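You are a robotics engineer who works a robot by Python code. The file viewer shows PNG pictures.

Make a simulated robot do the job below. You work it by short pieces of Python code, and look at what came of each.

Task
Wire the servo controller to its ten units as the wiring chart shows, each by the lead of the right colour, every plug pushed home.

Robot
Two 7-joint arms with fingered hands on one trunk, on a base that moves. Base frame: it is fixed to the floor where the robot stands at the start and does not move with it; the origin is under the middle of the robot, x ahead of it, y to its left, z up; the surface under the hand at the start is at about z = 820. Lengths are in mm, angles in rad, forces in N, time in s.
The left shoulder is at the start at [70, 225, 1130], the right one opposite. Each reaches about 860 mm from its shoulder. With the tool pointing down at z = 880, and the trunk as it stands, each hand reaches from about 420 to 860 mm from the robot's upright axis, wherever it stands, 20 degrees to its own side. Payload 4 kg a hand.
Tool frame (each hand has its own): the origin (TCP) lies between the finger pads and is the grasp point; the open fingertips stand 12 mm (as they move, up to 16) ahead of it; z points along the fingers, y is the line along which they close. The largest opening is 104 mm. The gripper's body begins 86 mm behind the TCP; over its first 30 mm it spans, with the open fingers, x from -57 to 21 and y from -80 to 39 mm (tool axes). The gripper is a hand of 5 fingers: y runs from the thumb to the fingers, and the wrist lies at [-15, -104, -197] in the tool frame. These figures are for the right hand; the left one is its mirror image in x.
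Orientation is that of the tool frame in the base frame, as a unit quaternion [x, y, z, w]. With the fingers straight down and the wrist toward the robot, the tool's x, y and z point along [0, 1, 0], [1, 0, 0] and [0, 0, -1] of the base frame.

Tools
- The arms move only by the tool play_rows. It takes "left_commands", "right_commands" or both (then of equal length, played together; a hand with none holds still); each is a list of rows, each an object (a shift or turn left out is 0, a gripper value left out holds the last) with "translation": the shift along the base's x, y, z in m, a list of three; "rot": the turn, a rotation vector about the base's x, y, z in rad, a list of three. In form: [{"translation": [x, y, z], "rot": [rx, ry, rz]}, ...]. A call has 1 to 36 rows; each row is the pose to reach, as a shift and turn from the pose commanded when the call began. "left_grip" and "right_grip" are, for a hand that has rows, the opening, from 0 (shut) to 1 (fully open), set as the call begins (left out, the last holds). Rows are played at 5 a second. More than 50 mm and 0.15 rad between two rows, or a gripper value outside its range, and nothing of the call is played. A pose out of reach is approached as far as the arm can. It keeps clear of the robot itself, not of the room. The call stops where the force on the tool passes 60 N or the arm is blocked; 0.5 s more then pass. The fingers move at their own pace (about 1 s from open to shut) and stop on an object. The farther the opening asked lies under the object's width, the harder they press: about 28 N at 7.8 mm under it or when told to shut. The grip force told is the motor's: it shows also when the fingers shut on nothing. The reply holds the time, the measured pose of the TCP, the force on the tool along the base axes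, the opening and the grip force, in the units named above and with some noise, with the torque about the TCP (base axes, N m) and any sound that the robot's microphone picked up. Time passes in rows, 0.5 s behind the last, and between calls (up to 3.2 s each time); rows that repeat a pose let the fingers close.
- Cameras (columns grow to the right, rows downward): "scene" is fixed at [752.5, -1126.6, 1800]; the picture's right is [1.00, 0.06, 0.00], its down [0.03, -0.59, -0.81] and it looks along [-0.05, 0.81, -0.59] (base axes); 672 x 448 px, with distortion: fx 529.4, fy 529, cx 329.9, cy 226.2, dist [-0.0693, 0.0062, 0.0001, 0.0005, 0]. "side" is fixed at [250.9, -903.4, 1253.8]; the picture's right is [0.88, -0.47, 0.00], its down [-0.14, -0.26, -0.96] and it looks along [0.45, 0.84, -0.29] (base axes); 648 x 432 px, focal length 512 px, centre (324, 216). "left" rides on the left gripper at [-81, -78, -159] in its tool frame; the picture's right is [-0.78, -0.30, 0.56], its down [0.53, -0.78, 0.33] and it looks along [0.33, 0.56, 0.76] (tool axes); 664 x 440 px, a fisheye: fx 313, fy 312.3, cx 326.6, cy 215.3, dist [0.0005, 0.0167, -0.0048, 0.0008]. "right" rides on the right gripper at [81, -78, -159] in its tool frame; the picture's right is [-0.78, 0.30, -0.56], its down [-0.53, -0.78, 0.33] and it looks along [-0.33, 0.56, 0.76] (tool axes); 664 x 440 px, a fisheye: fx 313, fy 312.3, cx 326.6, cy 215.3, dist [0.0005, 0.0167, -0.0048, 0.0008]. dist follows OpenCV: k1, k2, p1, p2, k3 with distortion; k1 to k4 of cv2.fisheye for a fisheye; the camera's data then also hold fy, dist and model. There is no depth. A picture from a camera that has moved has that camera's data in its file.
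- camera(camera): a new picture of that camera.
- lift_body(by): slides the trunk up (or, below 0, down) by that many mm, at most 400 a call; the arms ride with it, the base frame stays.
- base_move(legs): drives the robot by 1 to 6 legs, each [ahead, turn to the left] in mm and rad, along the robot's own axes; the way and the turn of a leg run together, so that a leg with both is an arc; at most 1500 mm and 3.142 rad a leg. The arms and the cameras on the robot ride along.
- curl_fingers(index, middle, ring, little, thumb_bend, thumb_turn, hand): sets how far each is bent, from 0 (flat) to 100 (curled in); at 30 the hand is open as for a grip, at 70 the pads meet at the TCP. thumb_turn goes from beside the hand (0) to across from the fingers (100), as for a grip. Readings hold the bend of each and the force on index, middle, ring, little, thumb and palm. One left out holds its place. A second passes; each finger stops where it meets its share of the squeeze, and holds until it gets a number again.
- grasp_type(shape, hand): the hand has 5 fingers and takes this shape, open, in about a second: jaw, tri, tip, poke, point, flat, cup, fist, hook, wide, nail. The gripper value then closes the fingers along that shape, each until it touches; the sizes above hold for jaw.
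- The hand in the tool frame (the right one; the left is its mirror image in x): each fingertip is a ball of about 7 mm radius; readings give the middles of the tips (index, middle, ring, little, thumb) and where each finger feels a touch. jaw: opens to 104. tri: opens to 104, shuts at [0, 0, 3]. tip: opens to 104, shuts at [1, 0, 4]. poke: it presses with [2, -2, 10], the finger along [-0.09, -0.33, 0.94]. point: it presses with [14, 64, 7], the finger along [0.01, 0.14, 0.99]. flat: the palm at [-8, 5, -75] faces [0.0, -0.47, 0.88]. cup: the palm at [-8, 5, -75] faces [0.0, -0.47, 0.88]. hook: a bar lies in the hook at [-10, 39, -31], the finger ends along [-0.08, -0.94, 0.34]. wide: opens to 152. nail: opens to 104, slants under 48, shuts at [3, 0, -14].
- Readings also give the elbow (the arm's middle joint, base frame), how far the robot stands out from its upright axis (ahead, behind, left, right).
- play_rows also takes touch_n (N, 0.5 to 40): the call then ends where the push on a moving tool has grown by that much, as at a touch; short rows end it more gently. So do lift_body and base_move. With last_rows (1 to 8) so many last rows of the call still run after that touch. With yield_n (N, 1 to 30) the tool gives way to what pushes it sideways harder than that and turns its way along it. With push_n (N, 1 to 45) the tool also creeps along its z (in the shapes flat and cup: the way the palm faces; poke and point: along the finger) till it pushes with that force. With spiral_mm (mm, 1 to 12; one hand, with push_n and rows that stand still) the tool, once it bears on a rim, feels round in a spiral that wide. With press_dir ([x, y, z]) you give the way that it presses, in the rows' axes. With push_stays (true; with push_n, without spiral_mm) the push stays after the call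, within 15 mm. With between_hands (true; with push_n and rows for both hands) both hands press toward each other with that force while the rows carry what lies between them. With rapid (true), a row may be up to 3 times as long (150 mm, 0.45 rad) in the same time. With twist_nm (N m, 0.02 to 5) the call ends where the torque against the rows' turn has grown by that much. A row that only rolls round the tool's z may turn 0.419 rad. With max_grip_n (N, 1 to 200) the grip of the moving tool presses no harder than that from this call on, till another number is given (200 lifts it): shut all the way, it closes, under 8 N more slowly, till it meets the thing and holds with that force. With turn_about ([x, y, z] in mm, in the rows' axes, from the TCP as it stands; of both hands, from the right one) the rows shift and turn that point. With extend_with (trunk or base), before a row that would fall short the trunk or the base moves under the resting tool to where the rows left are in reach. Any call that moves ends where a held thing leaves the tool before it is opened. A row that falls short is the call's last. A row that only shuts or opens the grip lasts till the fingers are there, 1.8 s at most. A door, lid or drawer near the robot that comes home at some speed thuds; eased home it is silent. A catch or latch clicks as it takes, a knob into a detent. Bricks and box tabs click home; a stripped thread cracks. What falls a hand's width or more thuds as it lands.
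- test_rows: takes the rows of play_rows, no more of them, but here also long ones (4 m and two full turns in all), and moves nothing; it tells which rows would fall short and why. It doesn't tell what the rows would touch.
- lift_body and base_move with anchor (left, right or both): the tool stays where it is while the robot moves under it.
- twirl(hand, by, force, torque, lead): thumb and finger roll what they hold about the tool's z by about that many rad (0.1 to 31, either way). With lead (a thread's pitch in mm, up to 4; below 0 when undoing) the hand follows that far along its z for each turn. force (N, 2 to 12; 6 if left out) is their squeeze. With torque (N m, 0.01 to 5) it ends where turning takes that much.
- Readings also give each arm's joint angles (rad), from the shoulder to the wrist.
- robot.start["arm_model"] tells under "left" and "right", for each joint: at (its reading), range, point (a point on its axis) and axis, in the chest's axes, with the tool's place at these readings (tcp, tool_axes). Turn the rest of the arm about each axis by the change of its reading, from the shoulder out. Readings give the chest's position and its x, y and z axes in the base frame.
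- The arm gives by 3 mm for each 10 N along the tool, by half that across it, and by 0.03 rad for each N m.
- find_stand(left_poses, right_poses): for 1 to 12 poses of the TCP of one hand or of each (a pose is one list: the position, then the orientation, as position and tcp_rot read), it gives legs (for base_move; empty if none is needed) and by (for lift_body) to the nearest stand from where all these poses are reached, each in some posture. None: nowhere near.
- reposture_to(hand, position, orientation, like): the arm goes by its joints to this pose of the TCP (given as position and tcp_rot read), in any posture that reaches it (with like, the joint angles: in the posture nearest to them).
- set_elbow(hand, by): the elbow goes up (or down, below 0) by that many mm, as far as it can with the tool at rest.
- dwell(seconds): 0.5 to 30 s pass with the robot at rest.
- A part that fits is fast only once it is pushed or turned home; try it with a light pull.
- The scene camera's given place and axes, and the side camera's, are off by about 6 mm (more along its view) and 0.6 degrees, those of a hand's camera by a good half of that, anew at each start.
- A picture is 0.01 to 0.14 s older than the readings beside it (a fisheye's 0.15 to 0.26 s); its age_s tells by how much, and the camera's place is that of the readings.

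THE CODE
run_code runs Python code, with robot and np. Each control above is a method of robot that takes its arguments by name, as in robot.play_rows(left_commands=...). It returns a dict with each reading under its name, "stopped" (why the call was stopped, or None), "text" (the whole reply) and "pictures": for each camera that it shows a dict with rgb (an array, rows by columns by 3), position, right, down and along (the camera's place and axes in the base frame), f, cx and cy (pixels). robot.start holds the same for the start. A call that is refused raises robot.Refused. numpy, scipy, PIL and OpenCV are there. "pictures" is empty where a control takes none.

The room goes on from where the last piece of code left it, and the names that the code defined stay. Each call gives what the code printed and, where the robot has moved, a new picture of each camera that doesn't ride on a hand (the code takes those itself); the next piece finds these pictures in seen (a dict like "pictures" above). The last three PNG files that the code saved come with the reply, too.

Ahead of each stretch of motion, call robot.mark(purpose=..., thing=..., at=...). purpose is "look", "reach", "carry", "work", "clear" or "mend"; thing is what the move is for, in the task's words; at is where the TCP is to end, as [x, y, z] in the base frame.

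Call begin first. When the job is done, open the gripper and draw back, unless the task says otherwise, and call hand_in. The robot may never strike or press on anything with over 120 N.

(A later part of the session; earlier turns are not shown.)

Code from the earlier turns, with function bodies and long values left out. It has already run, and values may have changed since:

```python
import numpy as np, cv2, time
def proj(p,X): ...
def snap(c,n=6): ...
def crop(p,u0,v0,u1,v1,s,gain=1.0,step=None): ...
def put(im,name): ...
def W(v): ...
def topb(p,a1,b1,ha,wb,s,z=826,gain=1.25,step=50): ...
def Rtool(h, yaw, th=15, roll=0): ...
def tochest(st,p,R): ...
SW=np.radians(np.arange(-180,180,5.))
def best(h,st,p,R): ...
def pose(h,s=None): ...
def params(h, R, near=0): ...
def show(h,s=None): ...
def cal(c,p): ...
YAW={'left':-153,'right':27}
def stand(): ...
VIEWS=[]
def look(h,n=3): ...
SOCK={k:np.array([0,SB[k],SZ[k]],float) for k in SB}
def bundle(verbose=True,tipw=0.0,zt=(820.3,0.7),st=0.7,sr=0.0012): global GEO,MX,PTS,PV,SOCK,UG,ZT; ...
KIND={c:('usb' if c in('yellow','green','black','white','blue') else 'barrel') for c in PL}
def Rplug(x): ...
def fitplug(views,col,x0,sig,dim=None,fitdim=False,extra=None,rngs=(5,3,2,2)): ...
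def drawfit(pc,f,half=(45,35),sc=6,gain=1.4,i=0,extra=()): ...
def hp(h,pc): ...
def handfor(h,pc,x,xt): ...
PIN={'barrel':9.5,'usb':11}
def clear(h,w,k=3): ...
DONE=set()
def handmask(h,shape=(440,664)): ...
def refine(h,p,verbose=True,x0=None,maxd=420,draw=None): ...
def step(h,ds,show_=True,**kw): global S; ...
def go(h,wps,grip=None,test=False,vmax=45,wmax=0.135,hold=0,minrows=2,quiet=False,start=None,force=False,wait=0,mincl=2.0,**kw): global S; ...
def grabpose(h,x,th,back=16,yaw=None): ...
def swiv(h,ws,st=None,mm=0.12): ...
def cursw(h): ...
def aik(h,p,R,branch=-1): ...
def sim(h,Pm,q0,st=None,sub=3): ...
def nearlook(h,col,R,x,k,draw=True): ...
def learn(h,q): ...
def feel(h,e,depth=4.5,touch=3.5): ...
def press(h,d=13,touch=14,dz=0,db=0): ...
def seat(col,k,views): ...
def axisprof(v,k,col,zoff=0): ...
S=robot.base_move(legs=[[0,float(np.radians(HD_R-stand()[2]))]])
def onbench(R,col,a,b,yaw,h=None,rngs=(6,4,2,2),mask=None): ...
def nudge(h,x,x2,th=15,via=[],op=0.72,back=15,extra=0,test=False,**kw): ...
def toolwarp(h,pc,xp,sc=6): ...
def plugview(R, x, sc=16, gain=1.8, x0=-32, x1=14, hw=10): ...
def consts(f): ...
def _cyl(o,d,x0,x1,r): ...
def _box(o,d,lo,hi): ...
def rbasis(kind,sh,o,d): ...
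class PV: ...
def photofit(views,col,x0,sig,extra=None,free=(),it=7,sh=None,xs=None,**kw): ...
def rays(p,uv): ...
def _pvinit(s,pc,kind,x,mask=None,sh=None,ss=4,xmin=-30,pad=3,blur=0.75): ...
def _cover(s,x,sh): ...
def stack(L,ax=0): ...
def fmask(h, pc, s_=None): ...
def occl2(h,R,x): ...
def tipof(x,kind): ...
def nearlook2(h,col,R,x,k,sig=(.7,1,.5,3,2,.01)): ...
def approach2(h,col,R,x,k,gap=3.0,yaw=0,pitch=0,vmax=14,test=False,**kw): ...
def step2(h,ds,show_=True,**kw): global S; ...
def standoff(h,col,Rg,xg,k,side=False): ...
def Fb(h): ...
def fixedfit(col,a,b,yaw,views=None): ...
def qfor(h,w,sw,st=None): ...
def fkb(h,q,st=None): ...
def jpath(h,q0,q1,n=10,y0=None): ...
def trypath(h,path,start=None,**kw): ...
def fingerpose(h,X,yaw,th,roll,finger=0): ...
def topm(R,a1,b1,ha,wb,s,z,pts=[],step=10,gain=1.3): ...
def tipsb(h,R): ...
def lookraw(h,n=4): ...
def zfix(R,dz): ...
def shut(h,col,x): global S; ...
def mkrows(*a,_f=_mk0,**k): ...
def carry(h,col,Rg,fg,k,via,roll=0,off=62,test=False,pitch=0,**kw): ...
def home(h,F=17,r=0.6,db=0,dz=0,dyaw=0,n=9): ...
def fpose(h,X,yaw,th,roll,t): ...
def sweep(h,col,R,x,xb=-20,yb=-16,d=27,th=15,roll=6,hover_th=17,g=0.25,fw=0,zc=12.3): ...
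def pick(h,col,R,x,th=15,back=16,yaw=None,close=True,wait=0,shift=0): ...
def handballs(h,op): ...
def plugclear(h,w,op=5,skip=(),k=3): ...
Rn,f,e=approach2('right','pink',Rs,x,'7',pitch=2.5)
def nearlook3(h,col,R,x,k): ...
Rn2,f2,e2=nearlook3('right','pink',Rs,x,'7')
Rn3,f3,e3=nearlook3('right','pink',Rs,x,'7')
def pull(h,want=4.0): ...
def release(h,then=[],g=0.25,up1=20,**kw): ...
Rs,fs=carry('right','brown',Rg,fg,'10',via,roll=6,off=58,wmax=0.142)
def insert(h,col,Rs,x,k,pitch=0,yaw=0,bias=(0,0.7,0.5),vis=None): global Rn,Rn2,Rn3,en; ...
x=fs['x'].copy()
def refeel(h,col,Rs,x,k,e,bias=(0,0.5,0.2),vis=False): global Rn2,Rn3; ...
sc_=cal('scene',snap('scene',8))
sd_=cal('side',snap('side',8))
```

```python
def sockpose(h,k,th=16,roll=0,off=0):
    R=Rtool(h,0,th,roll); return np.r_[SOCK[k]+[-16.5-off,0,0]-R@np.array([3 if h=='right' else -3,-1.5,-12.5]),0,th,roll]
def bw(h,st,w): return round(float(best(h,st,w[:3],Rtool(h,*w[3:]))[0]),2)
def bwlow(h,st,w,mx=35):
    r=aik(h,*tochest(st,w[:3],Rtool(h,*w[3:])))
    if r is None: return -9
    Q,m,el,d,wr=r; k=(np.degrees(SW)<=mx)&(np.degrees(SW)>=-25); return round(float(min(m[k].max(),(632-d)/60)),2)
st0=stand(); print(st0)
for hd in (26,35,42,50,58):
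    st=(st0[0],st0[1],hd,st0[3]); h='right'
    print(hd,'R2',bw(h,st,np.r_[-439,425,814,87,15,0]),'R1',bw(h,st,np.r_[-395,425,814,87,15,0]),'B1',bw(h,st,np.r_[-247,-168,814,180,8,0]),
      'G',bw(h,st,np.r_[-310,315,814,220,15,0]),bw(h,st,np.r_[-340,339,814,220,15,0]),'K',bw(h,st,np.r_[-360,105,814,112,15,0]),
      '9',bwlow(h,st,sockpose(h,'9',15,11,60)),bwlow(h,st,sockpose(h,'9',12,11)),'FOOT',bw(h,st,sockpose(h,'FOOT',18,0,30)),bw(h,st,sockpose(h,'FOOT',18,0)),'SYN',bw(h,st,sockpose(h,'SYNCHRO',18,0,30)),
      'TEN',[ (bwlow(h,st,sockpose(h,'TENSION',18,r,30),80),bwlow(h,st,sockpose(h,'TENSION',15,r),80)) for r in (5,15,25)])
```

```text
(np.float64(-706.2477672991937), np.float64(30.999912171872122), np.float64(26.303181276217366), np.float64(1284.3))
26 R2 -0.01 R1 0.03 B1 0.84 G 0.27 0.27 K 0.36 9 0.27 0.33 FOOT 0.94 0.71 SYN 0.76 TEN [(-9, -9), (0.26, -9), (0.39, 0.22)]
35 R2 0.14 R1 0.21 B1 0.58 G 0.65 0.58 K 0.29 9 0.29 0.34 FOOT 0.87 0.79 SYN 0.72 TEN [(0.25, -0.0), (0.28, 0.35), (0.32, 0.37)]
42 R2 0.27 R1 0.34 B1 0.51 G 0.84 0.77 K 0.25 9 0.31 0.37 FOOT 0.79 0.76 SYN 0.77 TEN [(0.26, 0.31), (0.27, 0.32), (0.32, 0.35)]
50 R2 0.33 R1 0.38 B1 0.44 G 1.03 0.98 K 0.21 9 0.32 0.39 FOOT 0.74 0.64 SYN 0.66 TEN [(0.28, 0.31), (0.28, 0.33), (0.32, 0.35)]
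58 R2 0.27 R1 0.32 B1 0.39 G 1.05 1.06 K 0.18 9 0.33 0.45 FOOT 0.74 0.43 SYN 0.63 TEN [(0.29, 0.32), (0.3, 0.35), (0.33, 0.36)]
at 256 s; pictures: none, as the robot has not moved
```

```python
PK={'Y1':[-168,-262,270],'Y2':[-214,-262,278],'W1':[-352,-300,285],'W2':[-402,-305,265],'Bl1':[-181,203,281],'Bl2':[-217,192,281],'G1':[-310,315,220],'G2':[-340,339,220],'K1':[-348,117,112],'K2':[-372,93,112]}
def table(h,st):
    d={k:bw(h,st,np.r_[v[0],v[1],814,v[2],16,0]) for k,v in PK.items()}
    for k in ('1','2','3','4','5'): d[k]=min(bwlow(h,st,sockpose(h,k,16,0,55),60),bwlow(h,st,sockpose(h,k,12,0),60))
    for k in ('PEDAL','SYNCHRO','PANEL','KNEE','MOTOR'): d[k]=min(bwlow(h,st,sockpose(h,k,18,0,45),100),bwlow(h,st,sockpose(h,k,15,0),100))
    return d
for st in [(-706,31,48,1284),(-706,31,48,1360),(-706,31,70,1284),(-706,31,70,1360),(-706,31,88,1284),(-706,31,88,1360),(-700,180,88,1300),(-700,330,88,1300),(-700,450,88,1300),(-700,-120,88,1300)]:
    print(st,table('right',st))
for st in [(-706,31,-63,1284),(-706,31,-75,1340)]: print('L',st,table('left',st))
```

```text
(-706, 31, 48, 1284) {'Y1': 0.56, 'Y2': 0.56, 'W1': 0.54, 'W2': 0.56, 'Bl1': 0.4, 'Bl2': 0.53, 'G1': 0.99, 'G2': 0.92, 'K1': 0.24, 'K2': 0.2, '1': 0.18, '2': 0.2, '3': 0.22, '4': 0.28, '5': 0.3, 'PEDAL': 0.56, 'SYNCHRO': 0.79, 'PANEL': -9, 'KNEE': -9, 'MOTOR': -9}
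(-706, 31, 48, 1360) {'Y1': 0.44, 'Y2': 0.55, 'W1': 0.73, 'W2': 0.69, 'Bl1': -1.0, 'Bl2': 0.21, 'G1': 0.79, 'G2': 0.79, 'K1': 0.45, 'K2': 0.31, '1': 0.25, '2': 0.26, '3': 0.31, '4': 0.34, '5': 0.37, 'PEDAL': 0.67, 'SYNCHRO': 0.72, 'PANEL': -9, 'KNEE': -9, 'MOTOR': -9}
(-706, 31, 70, 1284) {'Y1': 0.34, 'Y2': 0.39, 'W1': 0.23, 'W2': 0.26, 'Bl1': 0.64, 'Bl2': 0.68, 'G1': 0.92, 'G2': 0.91, 'K1': 0.18, 'K2': 0.17, '1': 0.25, '2': 0.3, '3': 0.34, '4': 0.39, '5': 0.44, 'PEDAL': 0.63, 'SYNCHRO': 0.68, 'PANEL': 0.25, 'KNEE': -0.03, 'MOTOR': -9}
(-706, 31, 70, 1360) {'Y1': 0.38, 'Y2': 0.41, 'W1': 0.37, 'W2': 0.32, 'Bl1': 0.68, 'Bl2': 0.75, 'G1': 1.09, 'G2': 1.15, 'K1': 0.45, 'K2': 0.31, '1': 0.33, '2': 0.35, '3': 0.37, '4': 0.39, '5': 0.42, 'PEDAL': 0.61, 'SYNCHRO': 0.19, 'PANEL': 0.25, 'KNEE': -9, 'MOTOR': -9}
(-706, 31, 88, 1284) {'Y1': 0.39, 'Y2': 0.31, 'W1': 0.63, 'W2': 0.61, 'Bl1': 0.7, 'Bl2': 0.74, 'G1': 0.68, 'G2': 0.75, 'K1': 0.13, 'K2': 0.16, '1': 0.34, '2': 0.4, '3': 0.45, '4': 0.51, '5': 0.56, 'PEDAL': 0.54, 'SYNCHRO': -0.08, 'PANEL': 0.31, 'KNEE': 0.26, 'MOTOR': -9}
(-706, 31, 88, 1360) {'Y1': 0.2, 'Y2': 0.37, 'W1': 0.63, 'W2': 0.62, 'Bl1': 0.73, 'Bl2': 0.81, 'G1': 0.81, 'G2': 0.92, 'K1': 0.19, 'K2': 0.19, '1': 0.42, '2': 0.43, '3': 0.46, '4': 0.52, '5': 0.55, 'PEDAL': 0.56, 'SYNCHRO': -9, 'PANEL': 0.46, 'KNEE': 0.08, 'MOTOR': -9}
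(-700, 180, 88, 1300) {'Y1': -1.0, 'Y2': 0.09, 'W1': 0.42, 'W2': 0.37, 'Bl1': 0.42, 'Bl2': 0.51, 'G1': 0.43, 'G2': 0.47, 'K1': 0.15, 'K2': 0.11, '1': 0.54, '2': 0.57, '3': 0.53, '4': 0.51, '5': 0.52, 'PEDAL': 0.05, 'SYNCHRO': -9, 'PANEL': 0.41, 'KNEE': 0.4, 'MOTOR': 0.27}
(-700, 330, 88, 1300) {'Y1': -1.0, 'Y2': -1.0, 'W1': -1.0, 'W2': -1.0, 'Bl1': 0.31, 'Bl2': 0.29, 'G1': 0.28, 'G2': 0.27, 'K1': 0.3, 'K2': 0.22, '1': 0.51, '2': 0.52, '3': 0.53, '4': 0.49, '5': 0.4, 'PEDAL': -9, 'SYNCHRO': -9, 'PANEL': 0.47, 'KNEE': 0.42, 'MOTOR': 0.39}
(-700, 450, 88, 1300) {'Y1': -1.0, 'Y2': -1.0, 'W1': -1.0, 'W2': -1.0, 'Bl1': 0.22, 'Bl2': 0.24, 'G1': 0.24, 'G2': 0.32, 'K1': 0.21, 'K2': 0.2, '1': 0.52, '2': 0.45, '3': 0.35, '4': -0.12, '5': -9, 'PEDAL': -9, 'SYNCHRO': -9, 'PANEL': 0.53, 'KNEE': 0.52, 'MOTOR': 0.42}
(-700, -120, 88, 1300) {'Y1': 0.22, 'Y2': 0.27, 'W1': 0.21, 'W2': 0.58, 'Bl1': 0.55, 'Bl2': 0.64, 'G1': 1.05, 'G2': 1.09, 'K1': 0.27, 'K2': 0.24, '1': 0.19, '2': 0.25, '3': 0.3, '4': 0.36, '5': 0.42, 'PEDAL': 0.53, 'SYNCHRO': 0.53, 'PANEL': -0.11, 'KNEE': -9, 'MOTOR': -9}
L (-706, 31, -63, 1284) {'Y1': 0.7, 'Y2': 0.5, 'W1': 0.2, 'W2': 0.29, 'Bl1': 0.32, 'Bl2': 0.27, 'G1': 0.33, 'G2': 0.29, 'K1': 0.51, 'K2': 0.31, '1': 0.33, '2': 0.28, '3': 0.26, '4': 0.2, '5': 0.15, 'PEDAL': -9, 'SYNCHRO': -9, 'PANEL': 0.51, 'KNEE': 0.61, 'MOTOR': 0.78}
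L (-706, 31, -75, 1340) {'Y1': 0.8, 'Y2': 0.68, 'W1': 0.37, 'W2': 0.51, 'Bl1': 0.62, 'Bl2': 0.56, 'G1': 0.31, 'G2': 0.3, 'K1': 0.25, 'K2': 0.4, '1': 0.39, '2': 0.37, '3': 0.34, '4': 0.33, '5': 0.29, 'PEDAL': -0.08, 'SYNCHRO': -9, 'PANEL': 0.56, 'KNEE': 0.6, 'MOTOR': 0.04}
at 256 s; pictures: none, as the robot has not moved
```

```python
fb=fitplug([(sc_,None,1),(sd_,None,1)],'brown',[-262,-168,ZT+6.2,180,-8,0],[5,5,.01,10,5,.01]); xb=fb['x']; print(xb,fb['rms'])
w=grabpose('right',np.r_[xb[:4],0,0],9,14.5); hov=w+[0,0,42,0,0,0]
robot.mark(purpose='clear',thing='brown plug in socket 10',at=W([-90,-125,905]).tolist())
release('right',then=[[-90,-125,905,8,16,4]],g=0.25,hold=1)
V1=look('right'); R1=refine('right',V1,verbose=False); R1['h']='right'; seat('brown','10',[R1])
robot.mark(purpose='reach',thing='second brown plug',at=W(w[:3]).tolist())
path=[[-160,-185,915,60,12,0],[-225,-195,900,125,8,0],hov]
rows,Pm=mkrows('right',path,YAW['right'])
for q,e_,z in sim('right',Pm,S['right_joint angles'])[::4]: print('   ',q,round(e_),round(z))
go('right',path,wmax=0.145); print(cursw('right')[0])
swiv('right',[hov],st=(st0[0],st0[1],54,st0[3]))
```

```text
[-262.37 -168.92  825.57  173.45   -5.77   -0.  ] 0.18993508627168829
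right t 258.9 p [ -93.34 -122.81  907.3 ] ypr [ 7.94 16.4   4.08] F [-0.26 -0.11  0.7 ] T [ 0.01 -0.02 -0.03] open 26.8 grip 0.1 stopped None
   q [0.225, 0.169, 0.098, 1.824, -0.503, -1.888, 1.667] elbow [-434.82 -153.69  972.4 ] ff [0.1, 0.1, 0.0, 0.0, 0.0, 0.0] chest [-706.91   31.5  1282.7 ]
seat brown 10 gap 0.3 [0.05 0.06 0.  ] 50 0.21
    [ 0.2   0.19  0.1   1.86 -0.48 -1.88  1.63] 0 969
    [-0.1   0.36  0.21  2.12 -0.15 -1.67  1.28] 0 975
    [-0.41  0.53  0.38  2.23  0.28 -1.35  0.92] 0 1017
    [-0.68  0.7   0.52  2.2   0.73 -1.03  0.46] 0 1081
    [-0.86  0.9   0.56  2.08  1.27 -0.83 -0.21] 0 1142
    [-0.73  1.05  0.37  1.9   1.65 -0.93 -0.86] 0 1152
right t 263.8 p [-245.9  -172.58  855.8 ] ypr [173.39   8.58   0.04] F [0.67 0.04 0.1 ] T [ 0.04 -0.04  0.  ] open 26.8 grip 0.1 stopped None
   q [-0.546, 1.107, 0.159, 1.796, 1.744, -1.021, -1.1] elbow [-464.83 -433.06 1153.1 ] ff [0.0, 0.1, 0.1, 0.1, 0.0, 0.1] chest [-707.17   30.63 1283.4 ]
90
[-247. -169.  856.  173.] d 427 [(-180, -180, 'z', 1357, 1357, 'best', -180, 0.17), (40, 75, 'z', 1005, 1106, 'best', 59, 0.36), (115, 140, 'z', 1242, 1310, 'best', 119, 0.19), (170, 175, 'z', 1354, 1356, 'best', 175, 0.26)]
at 264 s; pictures: scene, side
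```

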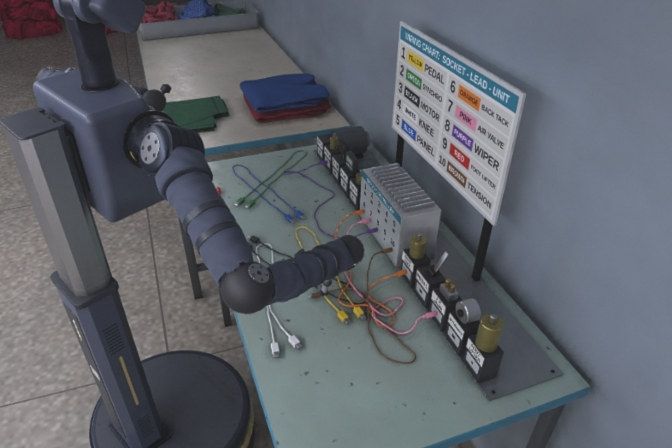

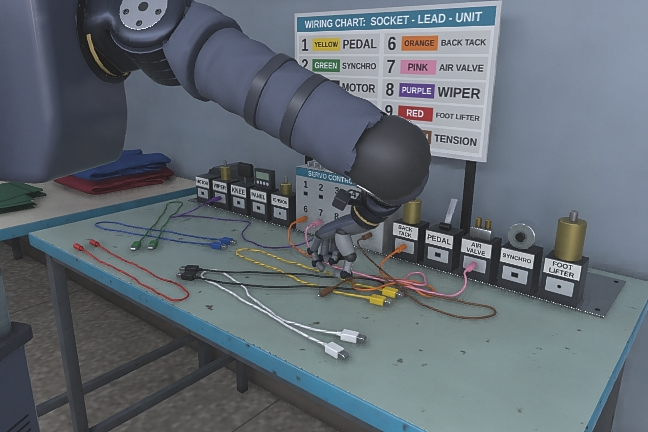

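```python
R=zfix(lookraw('right'),-2.3)
f=photofit([(R,fmask('right',R))],'brown',xb,[4,4,.01,8,6,.01],xs=onbench(R,'brown',*xb[[0,1,3]],mask=fmask('right',R))['x']+[0,0,0,0,-6,0]); print(f['x'],f['rms'])
Rp=Rplug(np.r_[f['x'][:4],0,0]); c=f['x'][:3]+Rp@[-14.5,0,0]
pts=[(c+Rp@[0,y,0],r) for y,r in ((-20.5,7.3),(-37.5,8.3),(20.5,8.5),(42,9.5))]
put(stack([drawfit(R,f,(60,45),5,gain=1.7),topm(R,-190,-105,110,130,5,ZT+3,pts,gain=1.6),topm(sc_,-190,-105,110,130,4,ZT+3,pts)],1),'a.png')
```

```text
brown [-265.11 -170.83  825.57  178.05] 0.47 46
[-265.3  -170.79  825.57  178.2    -0.97    0.  ] 1.58672935116331
at 264 s; pictures: a.png
```

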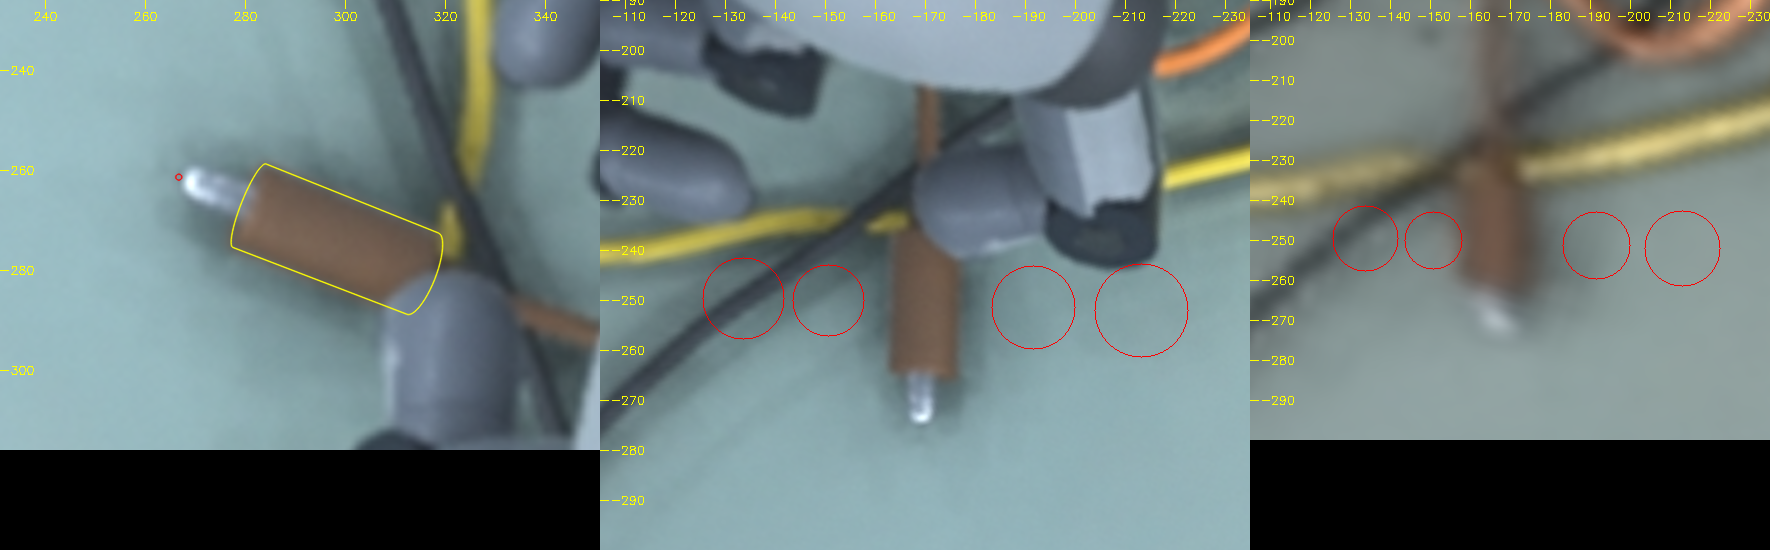

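```python
X=W([-235,-168,825]); ims=[]
for v in [sc_,sd_]+[cal('right',v) for v in VIEWS if v['S']['clock']>215 and v['h']=='right']:
    uv=proj(v,X)
    if not(15<uv[0]<645 and 15<uv[1]<425) or (X-v['position'])@v['along']<0: continue
    if v.get('model')=='fisheye' and handmask('right')[int(uv[1]),int(uv[0])] and len(ims)>2 and v is not None and abs(v['S']['clock']-263.8)>1: continue
    ims.append(cv2.resize(crop(v,int(uv[0])-20,int(uv[1])-20,int(uv[0])+20,int(uv[1])+20,9,1.5,100),(360,360)))
print(len(ims)); ims=ims[:12]
put(stack([np.hstack(ims[i:i+4]) for i in range(0,len(ims),4)]),'a.png')
```

```text
7
at 264 s; pictures: a.png
```

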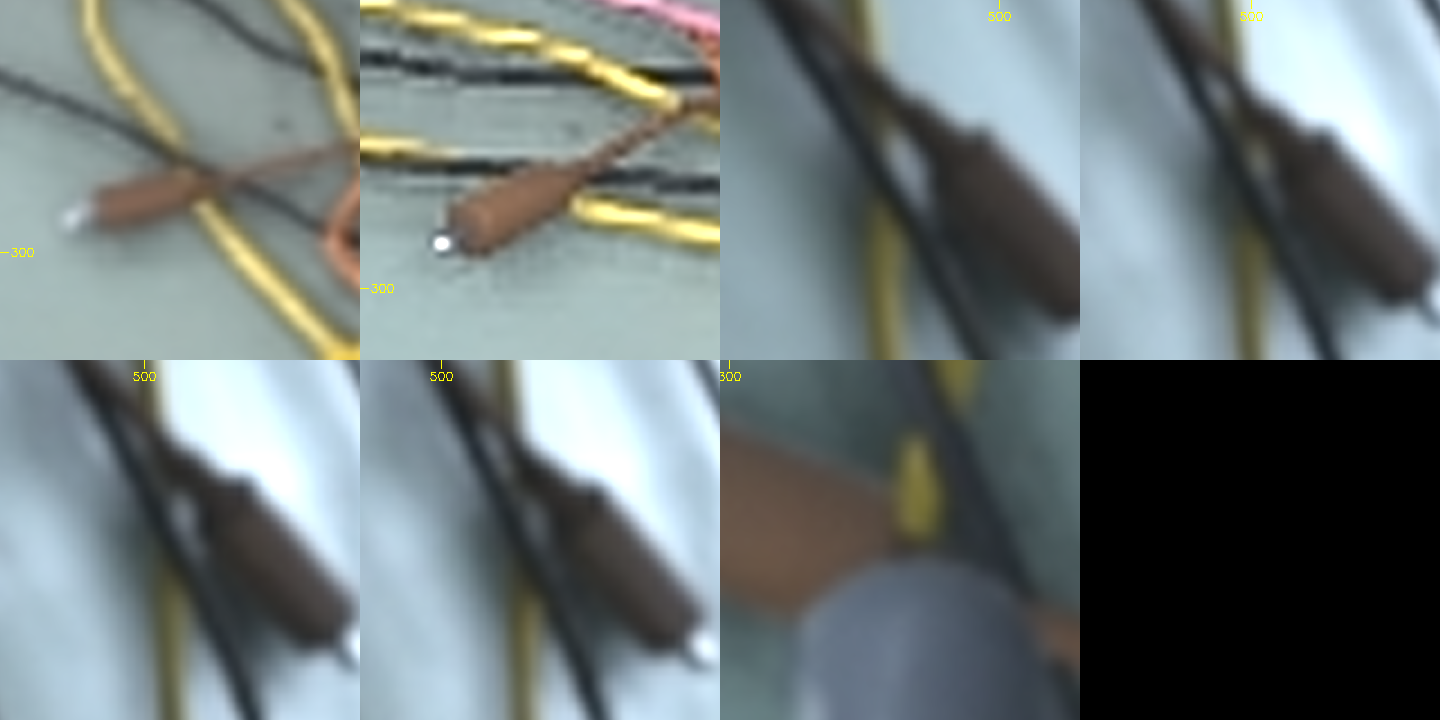

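```python
x=f['x'].copy(); x[4]=0; x[3]=177
Rg,fg=pick('right','brown',R,x,th=13,back=14.5,shift=4)
pg=photofit([(Rg,fmask('right',Rg,Rg['S']))],'brown',fg['x'],[3,3,.01,10,6,.01]); print(pg['x'],pg['sd'])
put(stack([crop(Rg,250,190,400,320,5,1.6,20),plugview(Rg,fg['x'],gain=2)[0]]),'a.png')
```

```text
grab [-251.31 -174.32  813.87  177.     13.      0.  ] [(161.4, 'wrist', 'PEDALtop'), (165.1, 'flange', 'PEDAL')]
   >> stopped in row 12 (right hand): the force on the tool changed by as much as was asked; the commanded pose now lies on the row's line, as far along as the tool got
   at [-248.79 -171.46  814.1 ] tips [2.0, 20.3, -14.1] [2.3, -20.8, -15.5] None
right t 269.9 p [-251.95 -170.99  813.6 ] ypr [177.16  13.25  -0.26] F [-0.41  0.83  4.  ] T [ 0.04 -0.01  0.02] open 5.6 grip 28.3 stopped None
   q [-0.337, 1.035, -0.045, 1.62, 1.751, -1.124, -1.213] elbow [-451.67 -411.27 1116.6 ] ff [25.1, 0.0, 0.0, 0.0, 25.2, 0.0] chest [-708.37   31.9  1284.8 ]
   tips [4.7, 8.8, -13.8] [1.8, -12.4, -16.1] [[3.6, 5.4, -14.5], None, None, None, [3.0, -7.3, -13.8]]
held [-264.44 -173.67  825.57  182.25   -0.      0.  ] 0.18 21 dz -2.9 pinch in plug [-12.59   1.01   2.  ]
[-264.8  -173.55  825.57  181.71   -5.27    0.  ] [0.07 0.06 0.   0.53 0.97 0.  ]
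at 270 s; pictures: scene, side, a.png
```

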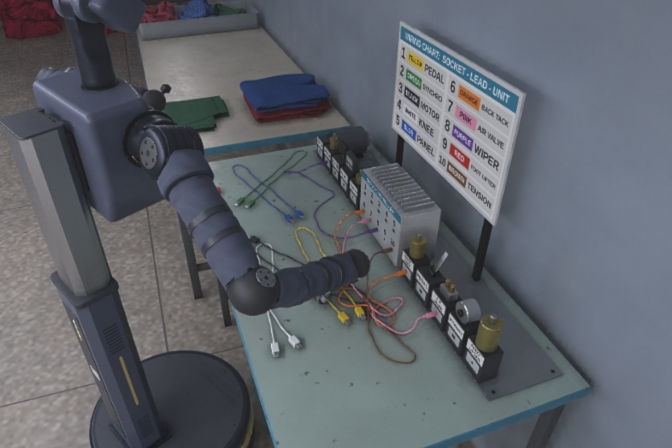

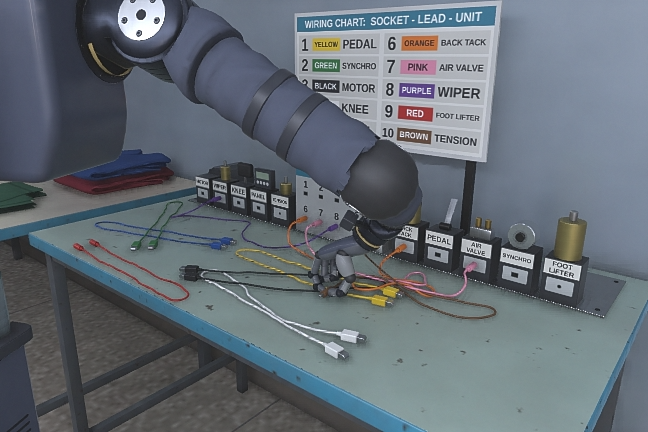

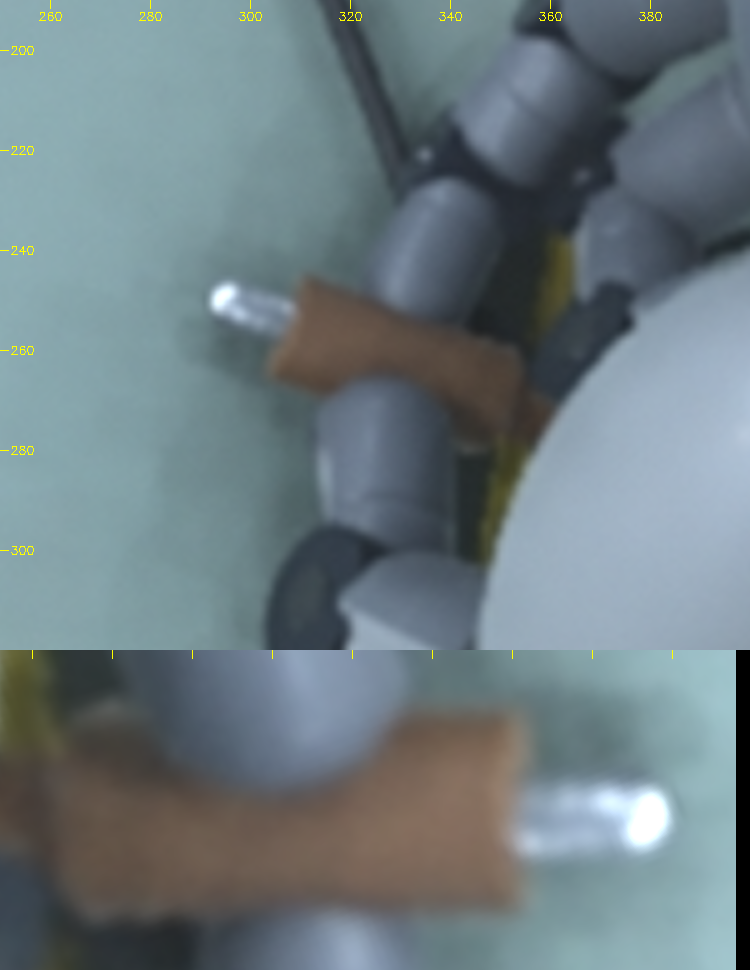

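```python
st=hp('right',Rg); e=params('right',st[1],YAW['right'])
mid=[-205,-150,888,35,15,8]
wps=[np.r_[st[0]+[0,0,14],e],[-250,-185,870,135,10,0],[-228,-180,888,85,12,4],mid]
rows,Pm=mkrows('right',wps,YAW['right'],wmax=0.142); o=sim('right',Pm,S['right_joint angles'])
for q,e_,z in o[::3]+o[-1:]: print('   ',q,round(e_),round(z))
s0=stand(); s1=(s0[0],s0[1],54,s0[3]); p1,R1_,_=fkb('right',o[-1][0],s1); e1=params('right',R1_,60); print(p1,e1)
fg['x'][4]=-4
w=handfor('right',Rg,fg['x'],[SOCK['TENSION'][0]-45,*SOCK['TENSION'][1:],0,0,12]); print(w,clear('right',w+[44,0,0,0,0,0]))
rows,Pm=mkrows('right',[[-130,175,872,20,16,11],w,w+[44,0,0,0,0,0]],e1[0],start=(p1,R1_))
for q,e_,z in sim('right',Pm,o[-1][0],st=s1)[::2]: print('   ',q,round(e_),round(z))
```

```text
[-0.39  1.07  0.01  1.67  1.77 -1.12 -1.18] 0 1131
    [-0.76  1.05  0.34  1.88  1.68 -0.85 -0.82] 0 1157
    [-0.92  0.93  0.47  2.06  1.28 -0.7  -0.22] 0 1156
    [-0.8   0.74  0.48  2.19  0.82 -0.88  0.37] 0 1107
    [-0.63  0.56  0.42  2.26  0.47 -1.17  0.78] 0 1052
    [-0.44  0.39  0.32  2.28  0.15 -1.44  1.1 ] 0 1003
    [-0.28  0.25  0.23  2.25 -0.12 -1.65  1.34] 0 974
    [-0.26  0.24  0.22  2.25 -0.15 -1.68  1.37] 0 971
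[-178.15  104.95  888.  ] [62.71 15.    8.  ]
[-61.81 191.1  843.31  -5.27  16.2   12.08] [(2.9, 'thIP', 'TENSION'), (5.6, 'tipT', 'TENSION'), (6.4, 'thIP', 'PANEL')]
    [-0.22  0.22  0.2   2.23 -0.19 -1.71  1.4 ] 0 967
    [-0.07  0.13  0.15  2.12 -0.36 -1.82  1.56] 0 958
    [ 0.08  0.06  0.15  1.94 -0.5  -1.88  1.75] 0 959
    [ 0.23  0.01  0.2   1.75 -0.59 -1.92  1.94] 0 968
    [ 0.37 -0.01  0.28  1.5  -0.65 -1.9   2.17] 0 985
    [ 0.54  0.07  0.35  1.21 -0.63 -1.82  2.26] 0 1013
at 270 s; pictures: none, as the robot has not moved
```

```python
robot.mark(purpose='carry',thing='brown plug to socket TENSION',at=W([-20,190,844]).tolist())
go('right',wps,start=st,wmax=0.142)
def base(legs,**kw):
    global S
    y0=stand()[2]; S=robot.base_move(legs=legs,**kw); s=stand(); d=(s[2]-y0+180)%360-180
    for h in YAW: YAW[h]=params(h,pose(h)[1],YAW[h]+(0 if kw.get('anchor') in (h,'both') else d))[0]
    print('stand',np.round(s,1),S['stopped']); show('right')
    for l in S['text'].split('\n'):
        if 'heard' in l or 'stopped' in l: print('   >>',l)
if abs(Fb('right')).max()<3 and S['right_opening']>3: base([[0,np.radians(26.5)]])
```

```text
right t 274.4 p [-203.52 -150.8   887.8 ] ypr [34.95 14.93  8.22] F [ 0.55 -0.23  0.3 ] T [ 0.01 -0.    0.  ] open 4.8 grip 27.9 stopped None
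   q [-0.257, 0.246, 0.22, 2.248, -0.143, -1.686, 1.377] elbow [-563.93 -243.93  968.8 ] ff [25.8, 0.1, 0.0, 0.0, 25.1, 0.0] chest [-707.3    31.34 1284.4 ]
stand [-706.9   31.3   53.2 1282.9] None
right t 276.4 p [-176.87   96.1   889.7 ] ypr [61.95 14.88  8.27] F [-0.78 -1.08  0.2 ] T [ 0.    0.01 -0.01] open 4.8 grip 28.7 stopped None
   q [-0.257, 0.246, 0.22, 2.25, -0.141, -1.686, 1.374] elbow [-452.84 -147.24  968.6 ] ff [26.5, 0.1, 0.0, 0.1, 25.6, 0.0] chest [-706.89   31.27 1282.9 ]
at 276 s; pictures: scene, side
```

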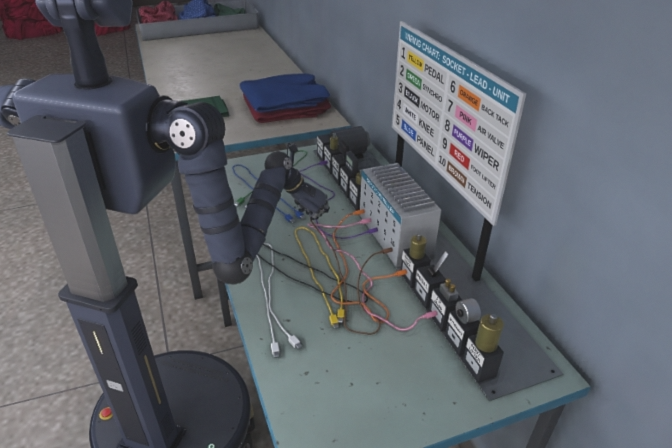

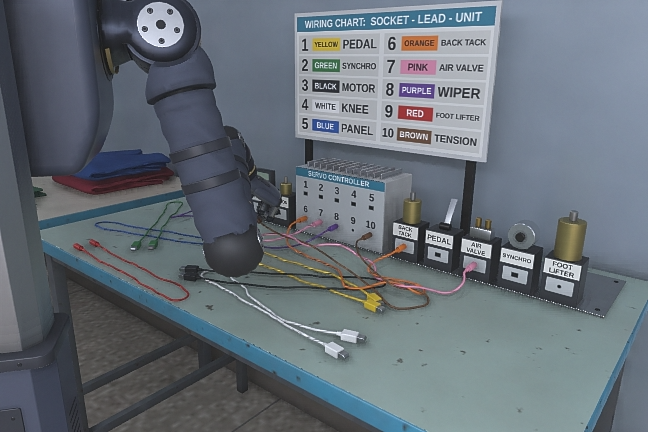

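```python
sc_=cal('scene',snap('scene',8)); sd_=cal('side',snap('side',8))
put(topb(sc_,0,220,340,640,2.0,z=824,step=50),'a.png')
put(crop(sd_,280,220,490,330,5.5,1.15,20),'b.png')
```

```text
at 276 s; pictures: a.png, b.png
```

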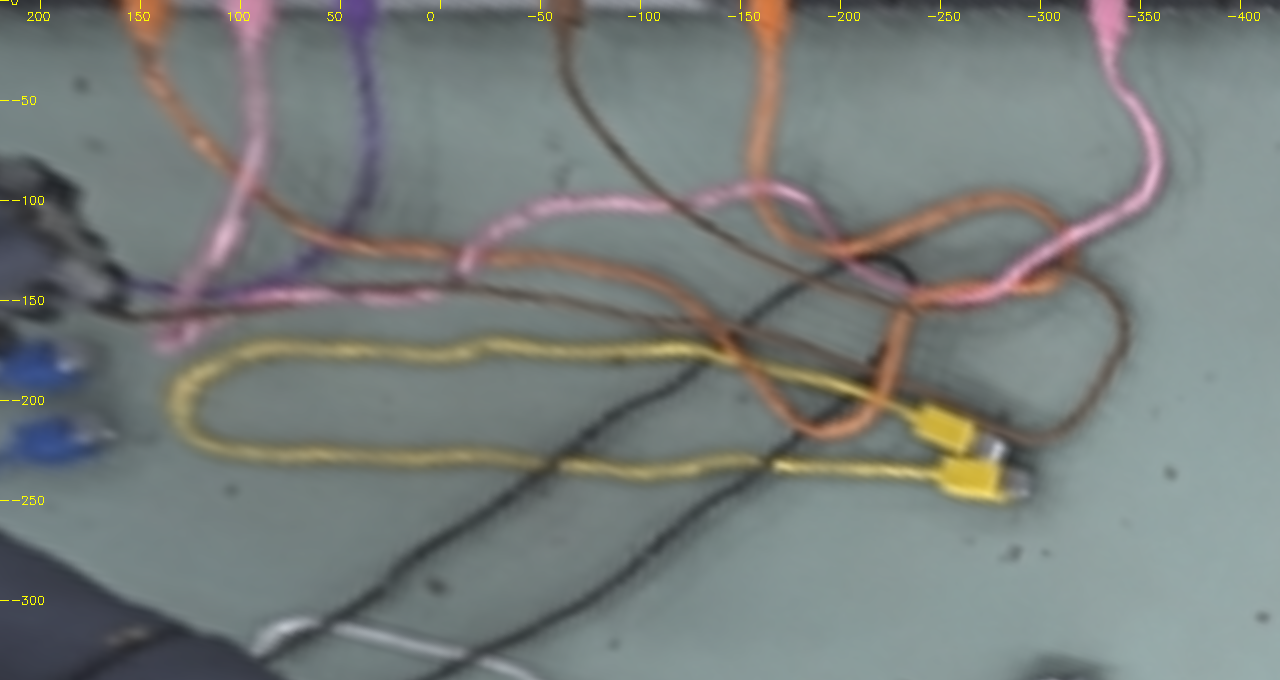

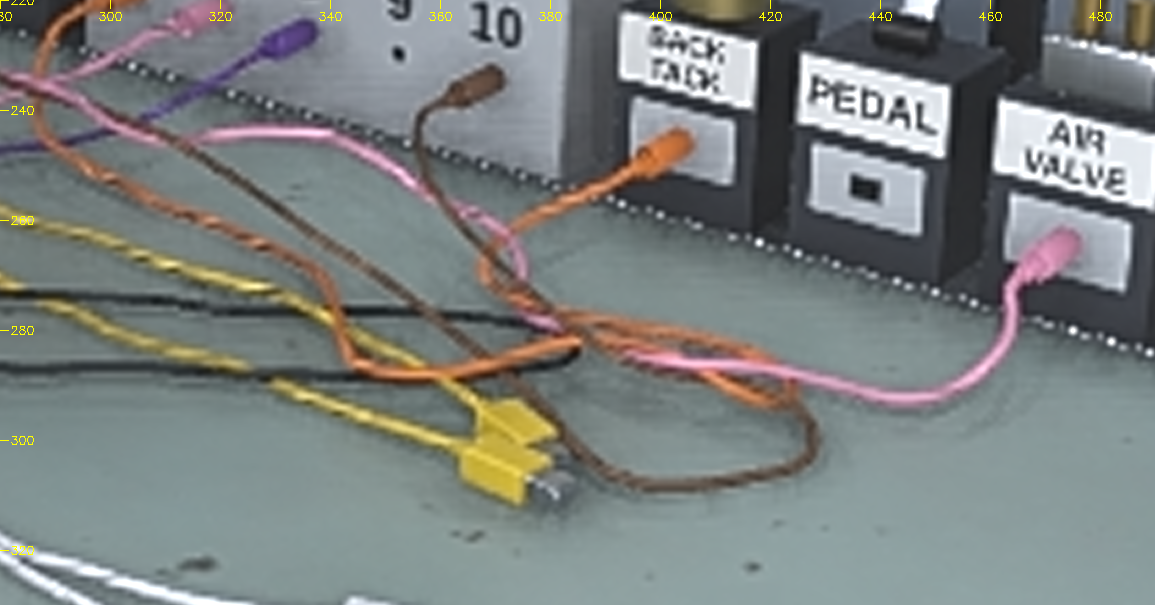

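```python
R=lookraw('right'); put(stack([crop(R,0,0,664,440,1.4,1.4,100),crop(sc_,280,185,380,250,9,1.3,20)],1),'a.png')
```

```text
at 276 s; pictures: a.png
```

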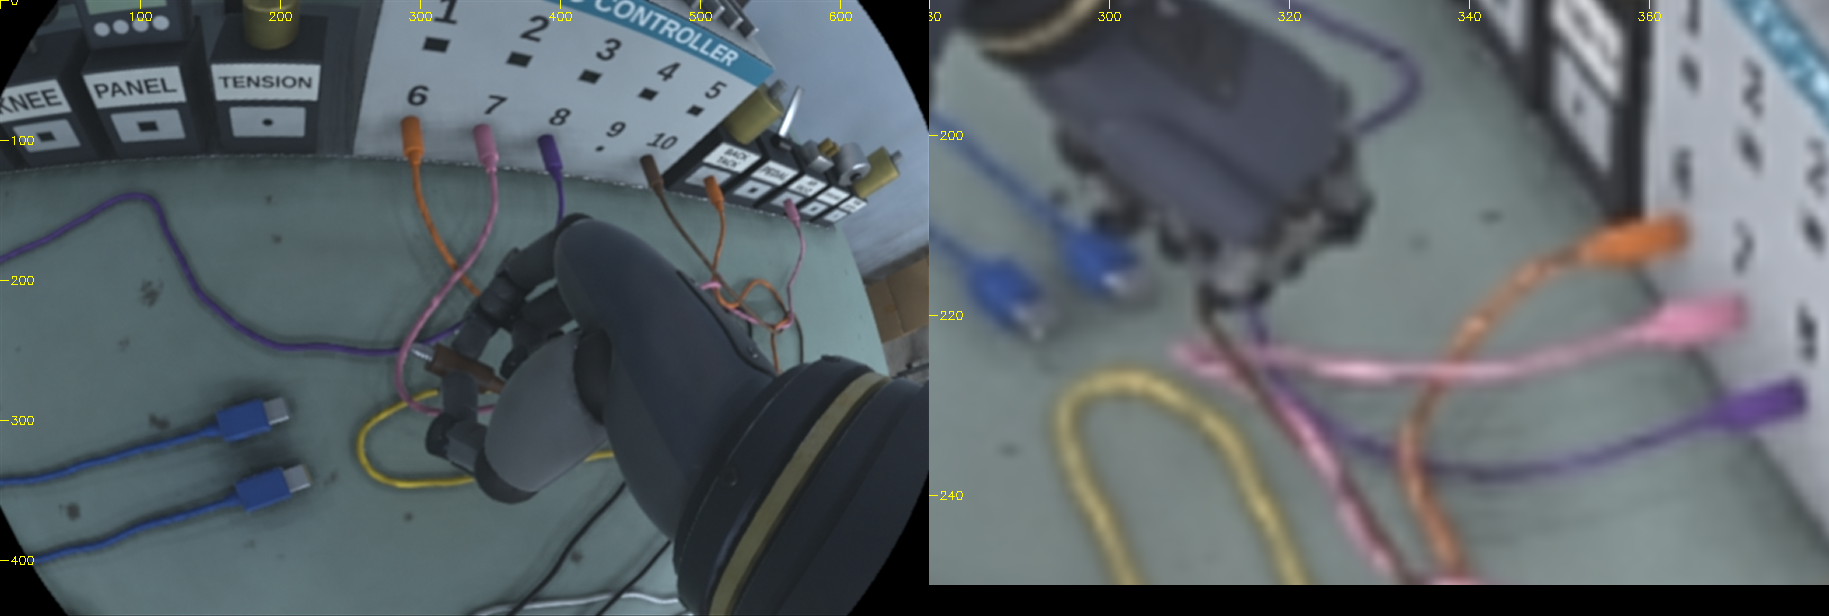

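```python
def carry(h,col,Rg,fg,k,via,roll=0,off=62,test=False,pitch=0,now=None,**kw):
    sk=SOCK[k]; w=handfor(h,Rg,fg['x'],[sk[0]-off,sk[1],sk[2],0,pitch,roll]); st=hp(h,now or Rg); e=params(h,st[1],YAW[h])
    wps=([] if now else [np.r_[st[0]+[0,0,14],e]])+[list(v) for v in via]+[w]
    rows,Pm=mkrows(h,wps+[w+[off,0,0,0,0,0]],YAW[h],start=st,wmax=kw.get('wmax',0.135)); tx=robot.test_rows(**{h+'_commands':rows[:36]})['text'].split('\n')[0]; print(len(rows),tx,w,'home',clear(h,w+[off-1,0,0,0,0,0],3))
    if test or 'short' in tx:
        for q,e_,z in sim(h,Pm,S[h+'_joint angles'])[::3]: print('   ',q,round(e_),round(z))
        if not test: raise RuntimeError('falls short')
        return
    robot.mark(purpose='carry',thing='%s plug to socket %s'%(col,k),at=W(w[:3]+[off,0,0]).tolist())
    go(h,wps,start=st,hold=2,**kw); print('swivel',cursw(h)[0])
    return standoff(h,col,Rg,fg['x'],k)
R=refine('right',VIEWS[-1])
Rs,fs=carry('right','brown',Rg,fg,'TENSION',[[-128,172,874,22,16,11]],roll=12,off=50,now=R)
im1,a1=plugview(Rs,np.r_[fs['x'][:4],0,fs['x'][5]],gain=2.5); im0,a0=plugview(Rg,fg['x'],gain=2.0); print(a0,a1)
put(np.vstack([im0,im1]),'a.png')
```

```text
refine n 360 ['1', '2', '3', '4', '5', '9', 'BACK', 'KNEE', 'PANEL', 'TENSION', 'ctrl'] [ 3.32  0.98 -2.94] [0.1  0.08 0.11] sd [0.24 0.19 0.24] med 0.16 bias [-0.05 -0.2 ]
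12 every row is in reach [-66.81 191.1  843.31  -5.27  16.2   12.08] home [(2.9, 'thIP', 'TENSION'), (5.6, 'tipT', 'TENSION'), (6.4, 'thIP', 'PANEL')]
right t 279.1 p [-70.89 189.96 842.9 ] ypr [-5.35 16.29 12.25] F [-0.12 -0.28 -0.6 ] T [-0.02 -0.    0.01] open 4.8 grip 28.3 stopped None
   q [0.452, 0.03, 0.272, 1.356, -0.607, -1.895, 2.29] elbow [-376.44   73.02  996.  ] ff [26.5, 0.0, 0.0, 0.0, 25.5, 0.0] chest [-706.8    31.23 1283.1 ]
swivel -5
refine n 160 ['1', 'PANEL', 'TENSION', 'ctrl'] [ 1.68 -0.01 -2.97] [-0.05 -0.05 -0.03] sd [0.14 0.26 0.27] med 0.2 bias [-0.04  0.2 ]
rigid [-56.26 187.77 857.09  -0.07   0.16  12.19] 
edge  [-55.88 187.04 856.79  -6.04   1.28  12.19] 
photo [-55.76 187.36 858.33  -4.77   6.07  12.19] sd [0.06 0.07 0.27 0.21 0.54 0.  ] 2.11 1251 pinch in plug [-13.35   0.56   0.87] was [-12.7    1.01   1.12] sock [ -5.29 189.01 857.31]
   tips [3.7, 8.4, -13.0] [2.3, -12.4, -16.0] [[3.3, 4.4, -12.3], None, None, None, [4.1, -7.2, -13.2]]
7.7036183239481275 6.323561240963282
at 279 s; pictures: scene, side, b.png, a.png
```

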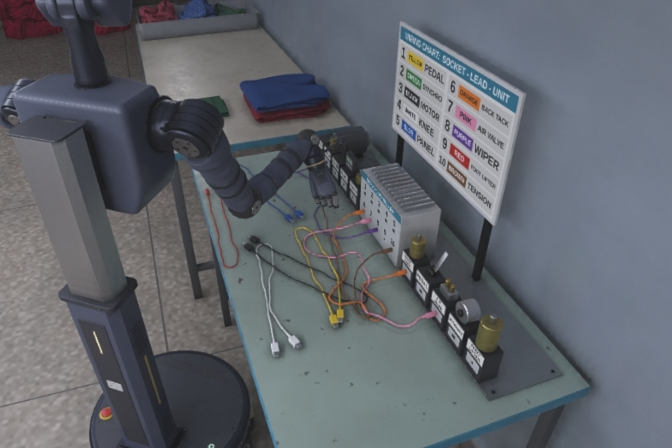

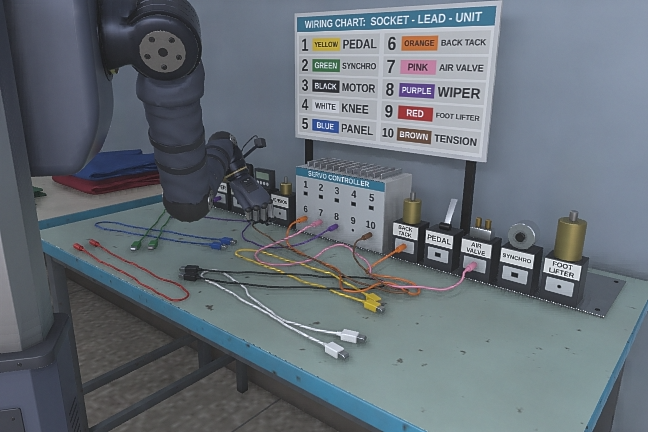

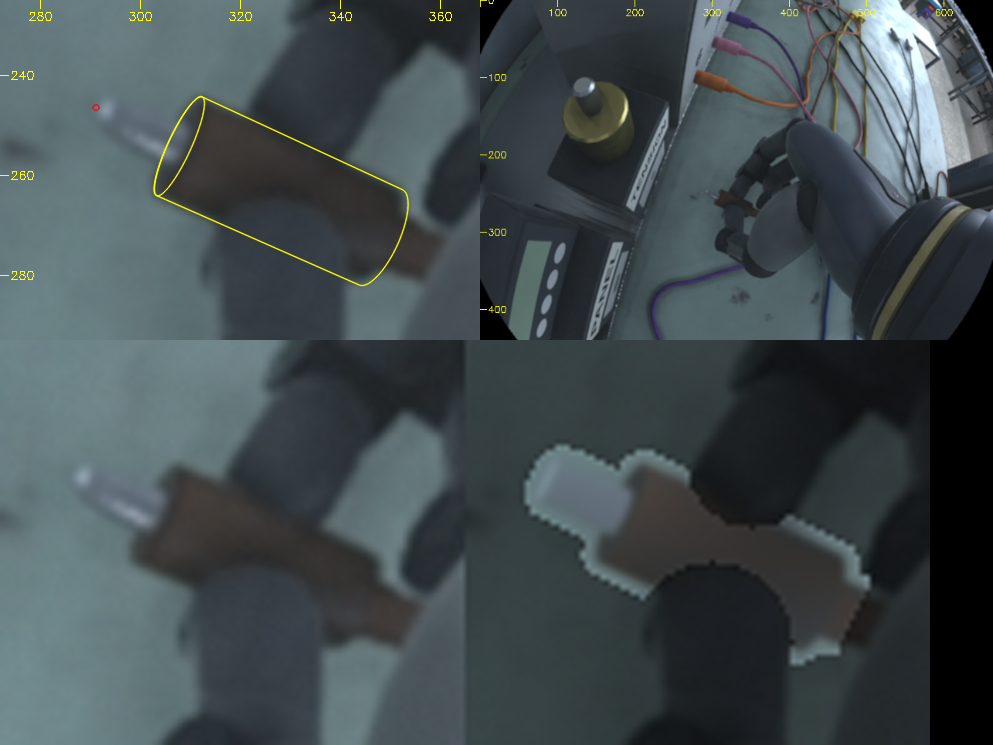

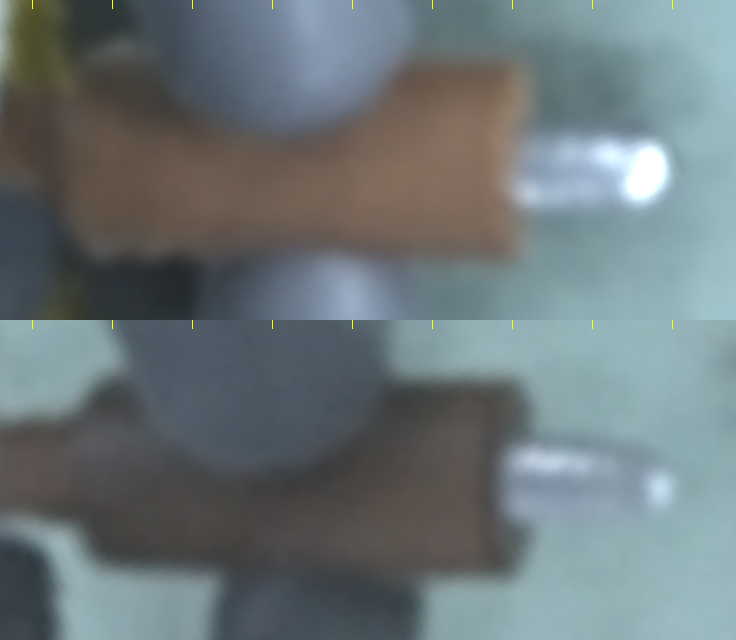

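```python
x=fs['x'].copy(); x[4]=5.3; x[3]=-5.2
insert('right','brown',Rs,x,'TENSION',bias=(0,0.6,0.8))
```

```text
to [-31.53 191.05 844.    -1.27  10.92  12.23] home clearance [(5.7, 'thIP', 'TENSION'), (7.2, 'tipT', 'TENSION')] [(41.0, 'iPIP', '6'), (51.2, 'iDIP', '6')]
{'PANELr': -0.9, 'TENSIONl': -0.1, 'TENSIONr': -1.7}
right t 280.8 p [-32.56 189.67 846.  ] ypr [-1.22 11.11 11.96] F [-1.31 -0.53 -0.2 ] T [-0.02 -0.02  0.02] open 4.8 grip 27.9 stopped None
   q [0.559, 0.113, 0.302, 1.19, -0.538, -1.859, 2.162] elbow [-333.41   77.9  1014.4 ] ff [26.4, 0.0, 0.1, 0.1, 25.6, 0.0] chest [-706.72   31.42 1283.1 ]
near [ 1.52 -0.19 -1.71] [-0.02 -0.06 -0.05] sd [0.16 0.18 0.39] {'PANELf': -0.04, 'PANELr': -0.03, 'TENSIONf': -0.04, 'TENSIONl': -0.16, 'TENSIONr': 0.51} table 9 0.61
rigid [-16.48 188.45 858.82  -0.07   0.28  12.06] [-1.49 -0.57  1.55] 
fit   [-16.7  188.45 859.18   0.81   2.8   12.06] 2.66 918 tip-socket [-1.73 -0.42  2.35]
right t 282.8 p [-27.69 191.41 844.1 ] ypr [-1.33 11.22 11.95] F [-1.16 -1.46  0.8 ] T [ 0.03 -0.04  0.  ] open 4.9 grip 28.5 stopped stopped in row 7 (right hand): the force on the tool changed by as much as was asked; the commanded pose now lies on the row's line, as far along as the tool got
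   q [0.571, 0.119, 0.305, 1.162, -0.539, -1.845, 2.169] elbow [-332.41   80.52 1020.4 ] ff [28.8, 0.1, 0.0, 0.0, 26.1, 0.0] chest [-707.18   30.85 1283.1 ]
   tips [3.7, 8.4, -13.0] [2.2, -10.8, -16.0] [[3.5, 5.8, -11.8], None, None, None, [2.9, -6.9, -13.5]]
   >> stopped in row 7 (right hand): the force on the tool changed by as much as was asked; the commanded pose now lies on the row's line, as far along as the tool got
near [ 1.48 -0.22 -2.15] [ 0.03 -0.12 -0.04] sd [0.17 0.17 0.47] {'PANELf': -0.04, 'PANELr': 0.03, 'TENSIONf': 0.07, 'TENSIONl': -0.08, 'TENSIONr': 0.65} table 11 0.27
rigid [-12.64 189.25 857.6    0.67   2.87  12.08] [2.33 0.36 0.78] 
fit   [-12.73 189.09 857.94  -0.08   4.95  12.08] 1.87 516 tip-socket [2.22 0.07 1.47]
dF [-0.82 -1.42  1.07]
right t 285.0 p [-21.52 191.61 845.  ] ypr [-1.45 11.09 11.98] F [-12.16  -4.08   1.2 ] T [ 0.   -0.14 -0.07] open 5.4 grip 28.6 stopped None
   q [0.597, 0.133, 0.311, 1.115, -0.536, -1.829, 2.171] elbow [-327.21   79.72 1025.3 ] ff [29.5, 0.1, 0.1, 0.0, 25.6, 0.1] chest [-709.05   29.26 1283.7 ]
   tips [3.0, 8.3, -13.5] [0.9, -11.4, -16.0] [[2.7, 5.3, -12.4], None, None, None, [1.3, -5.6, -13.8]]
near [ 1.56  0.7  -1.91] [ 0.01 -0.08  0.01] sd [0.19 0.24 0.46] {'PANELf': -0.03, 'PANELr': -0.16, 'TENSIONr': 0.98} table 10 0.73
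rigid [ -6.38 188.87 856.86  -0.42   0.18  11.95] tip-socket [ 8.61 -0.21 -0.42]
at 285 s; pictures: scene, side, b.png
```

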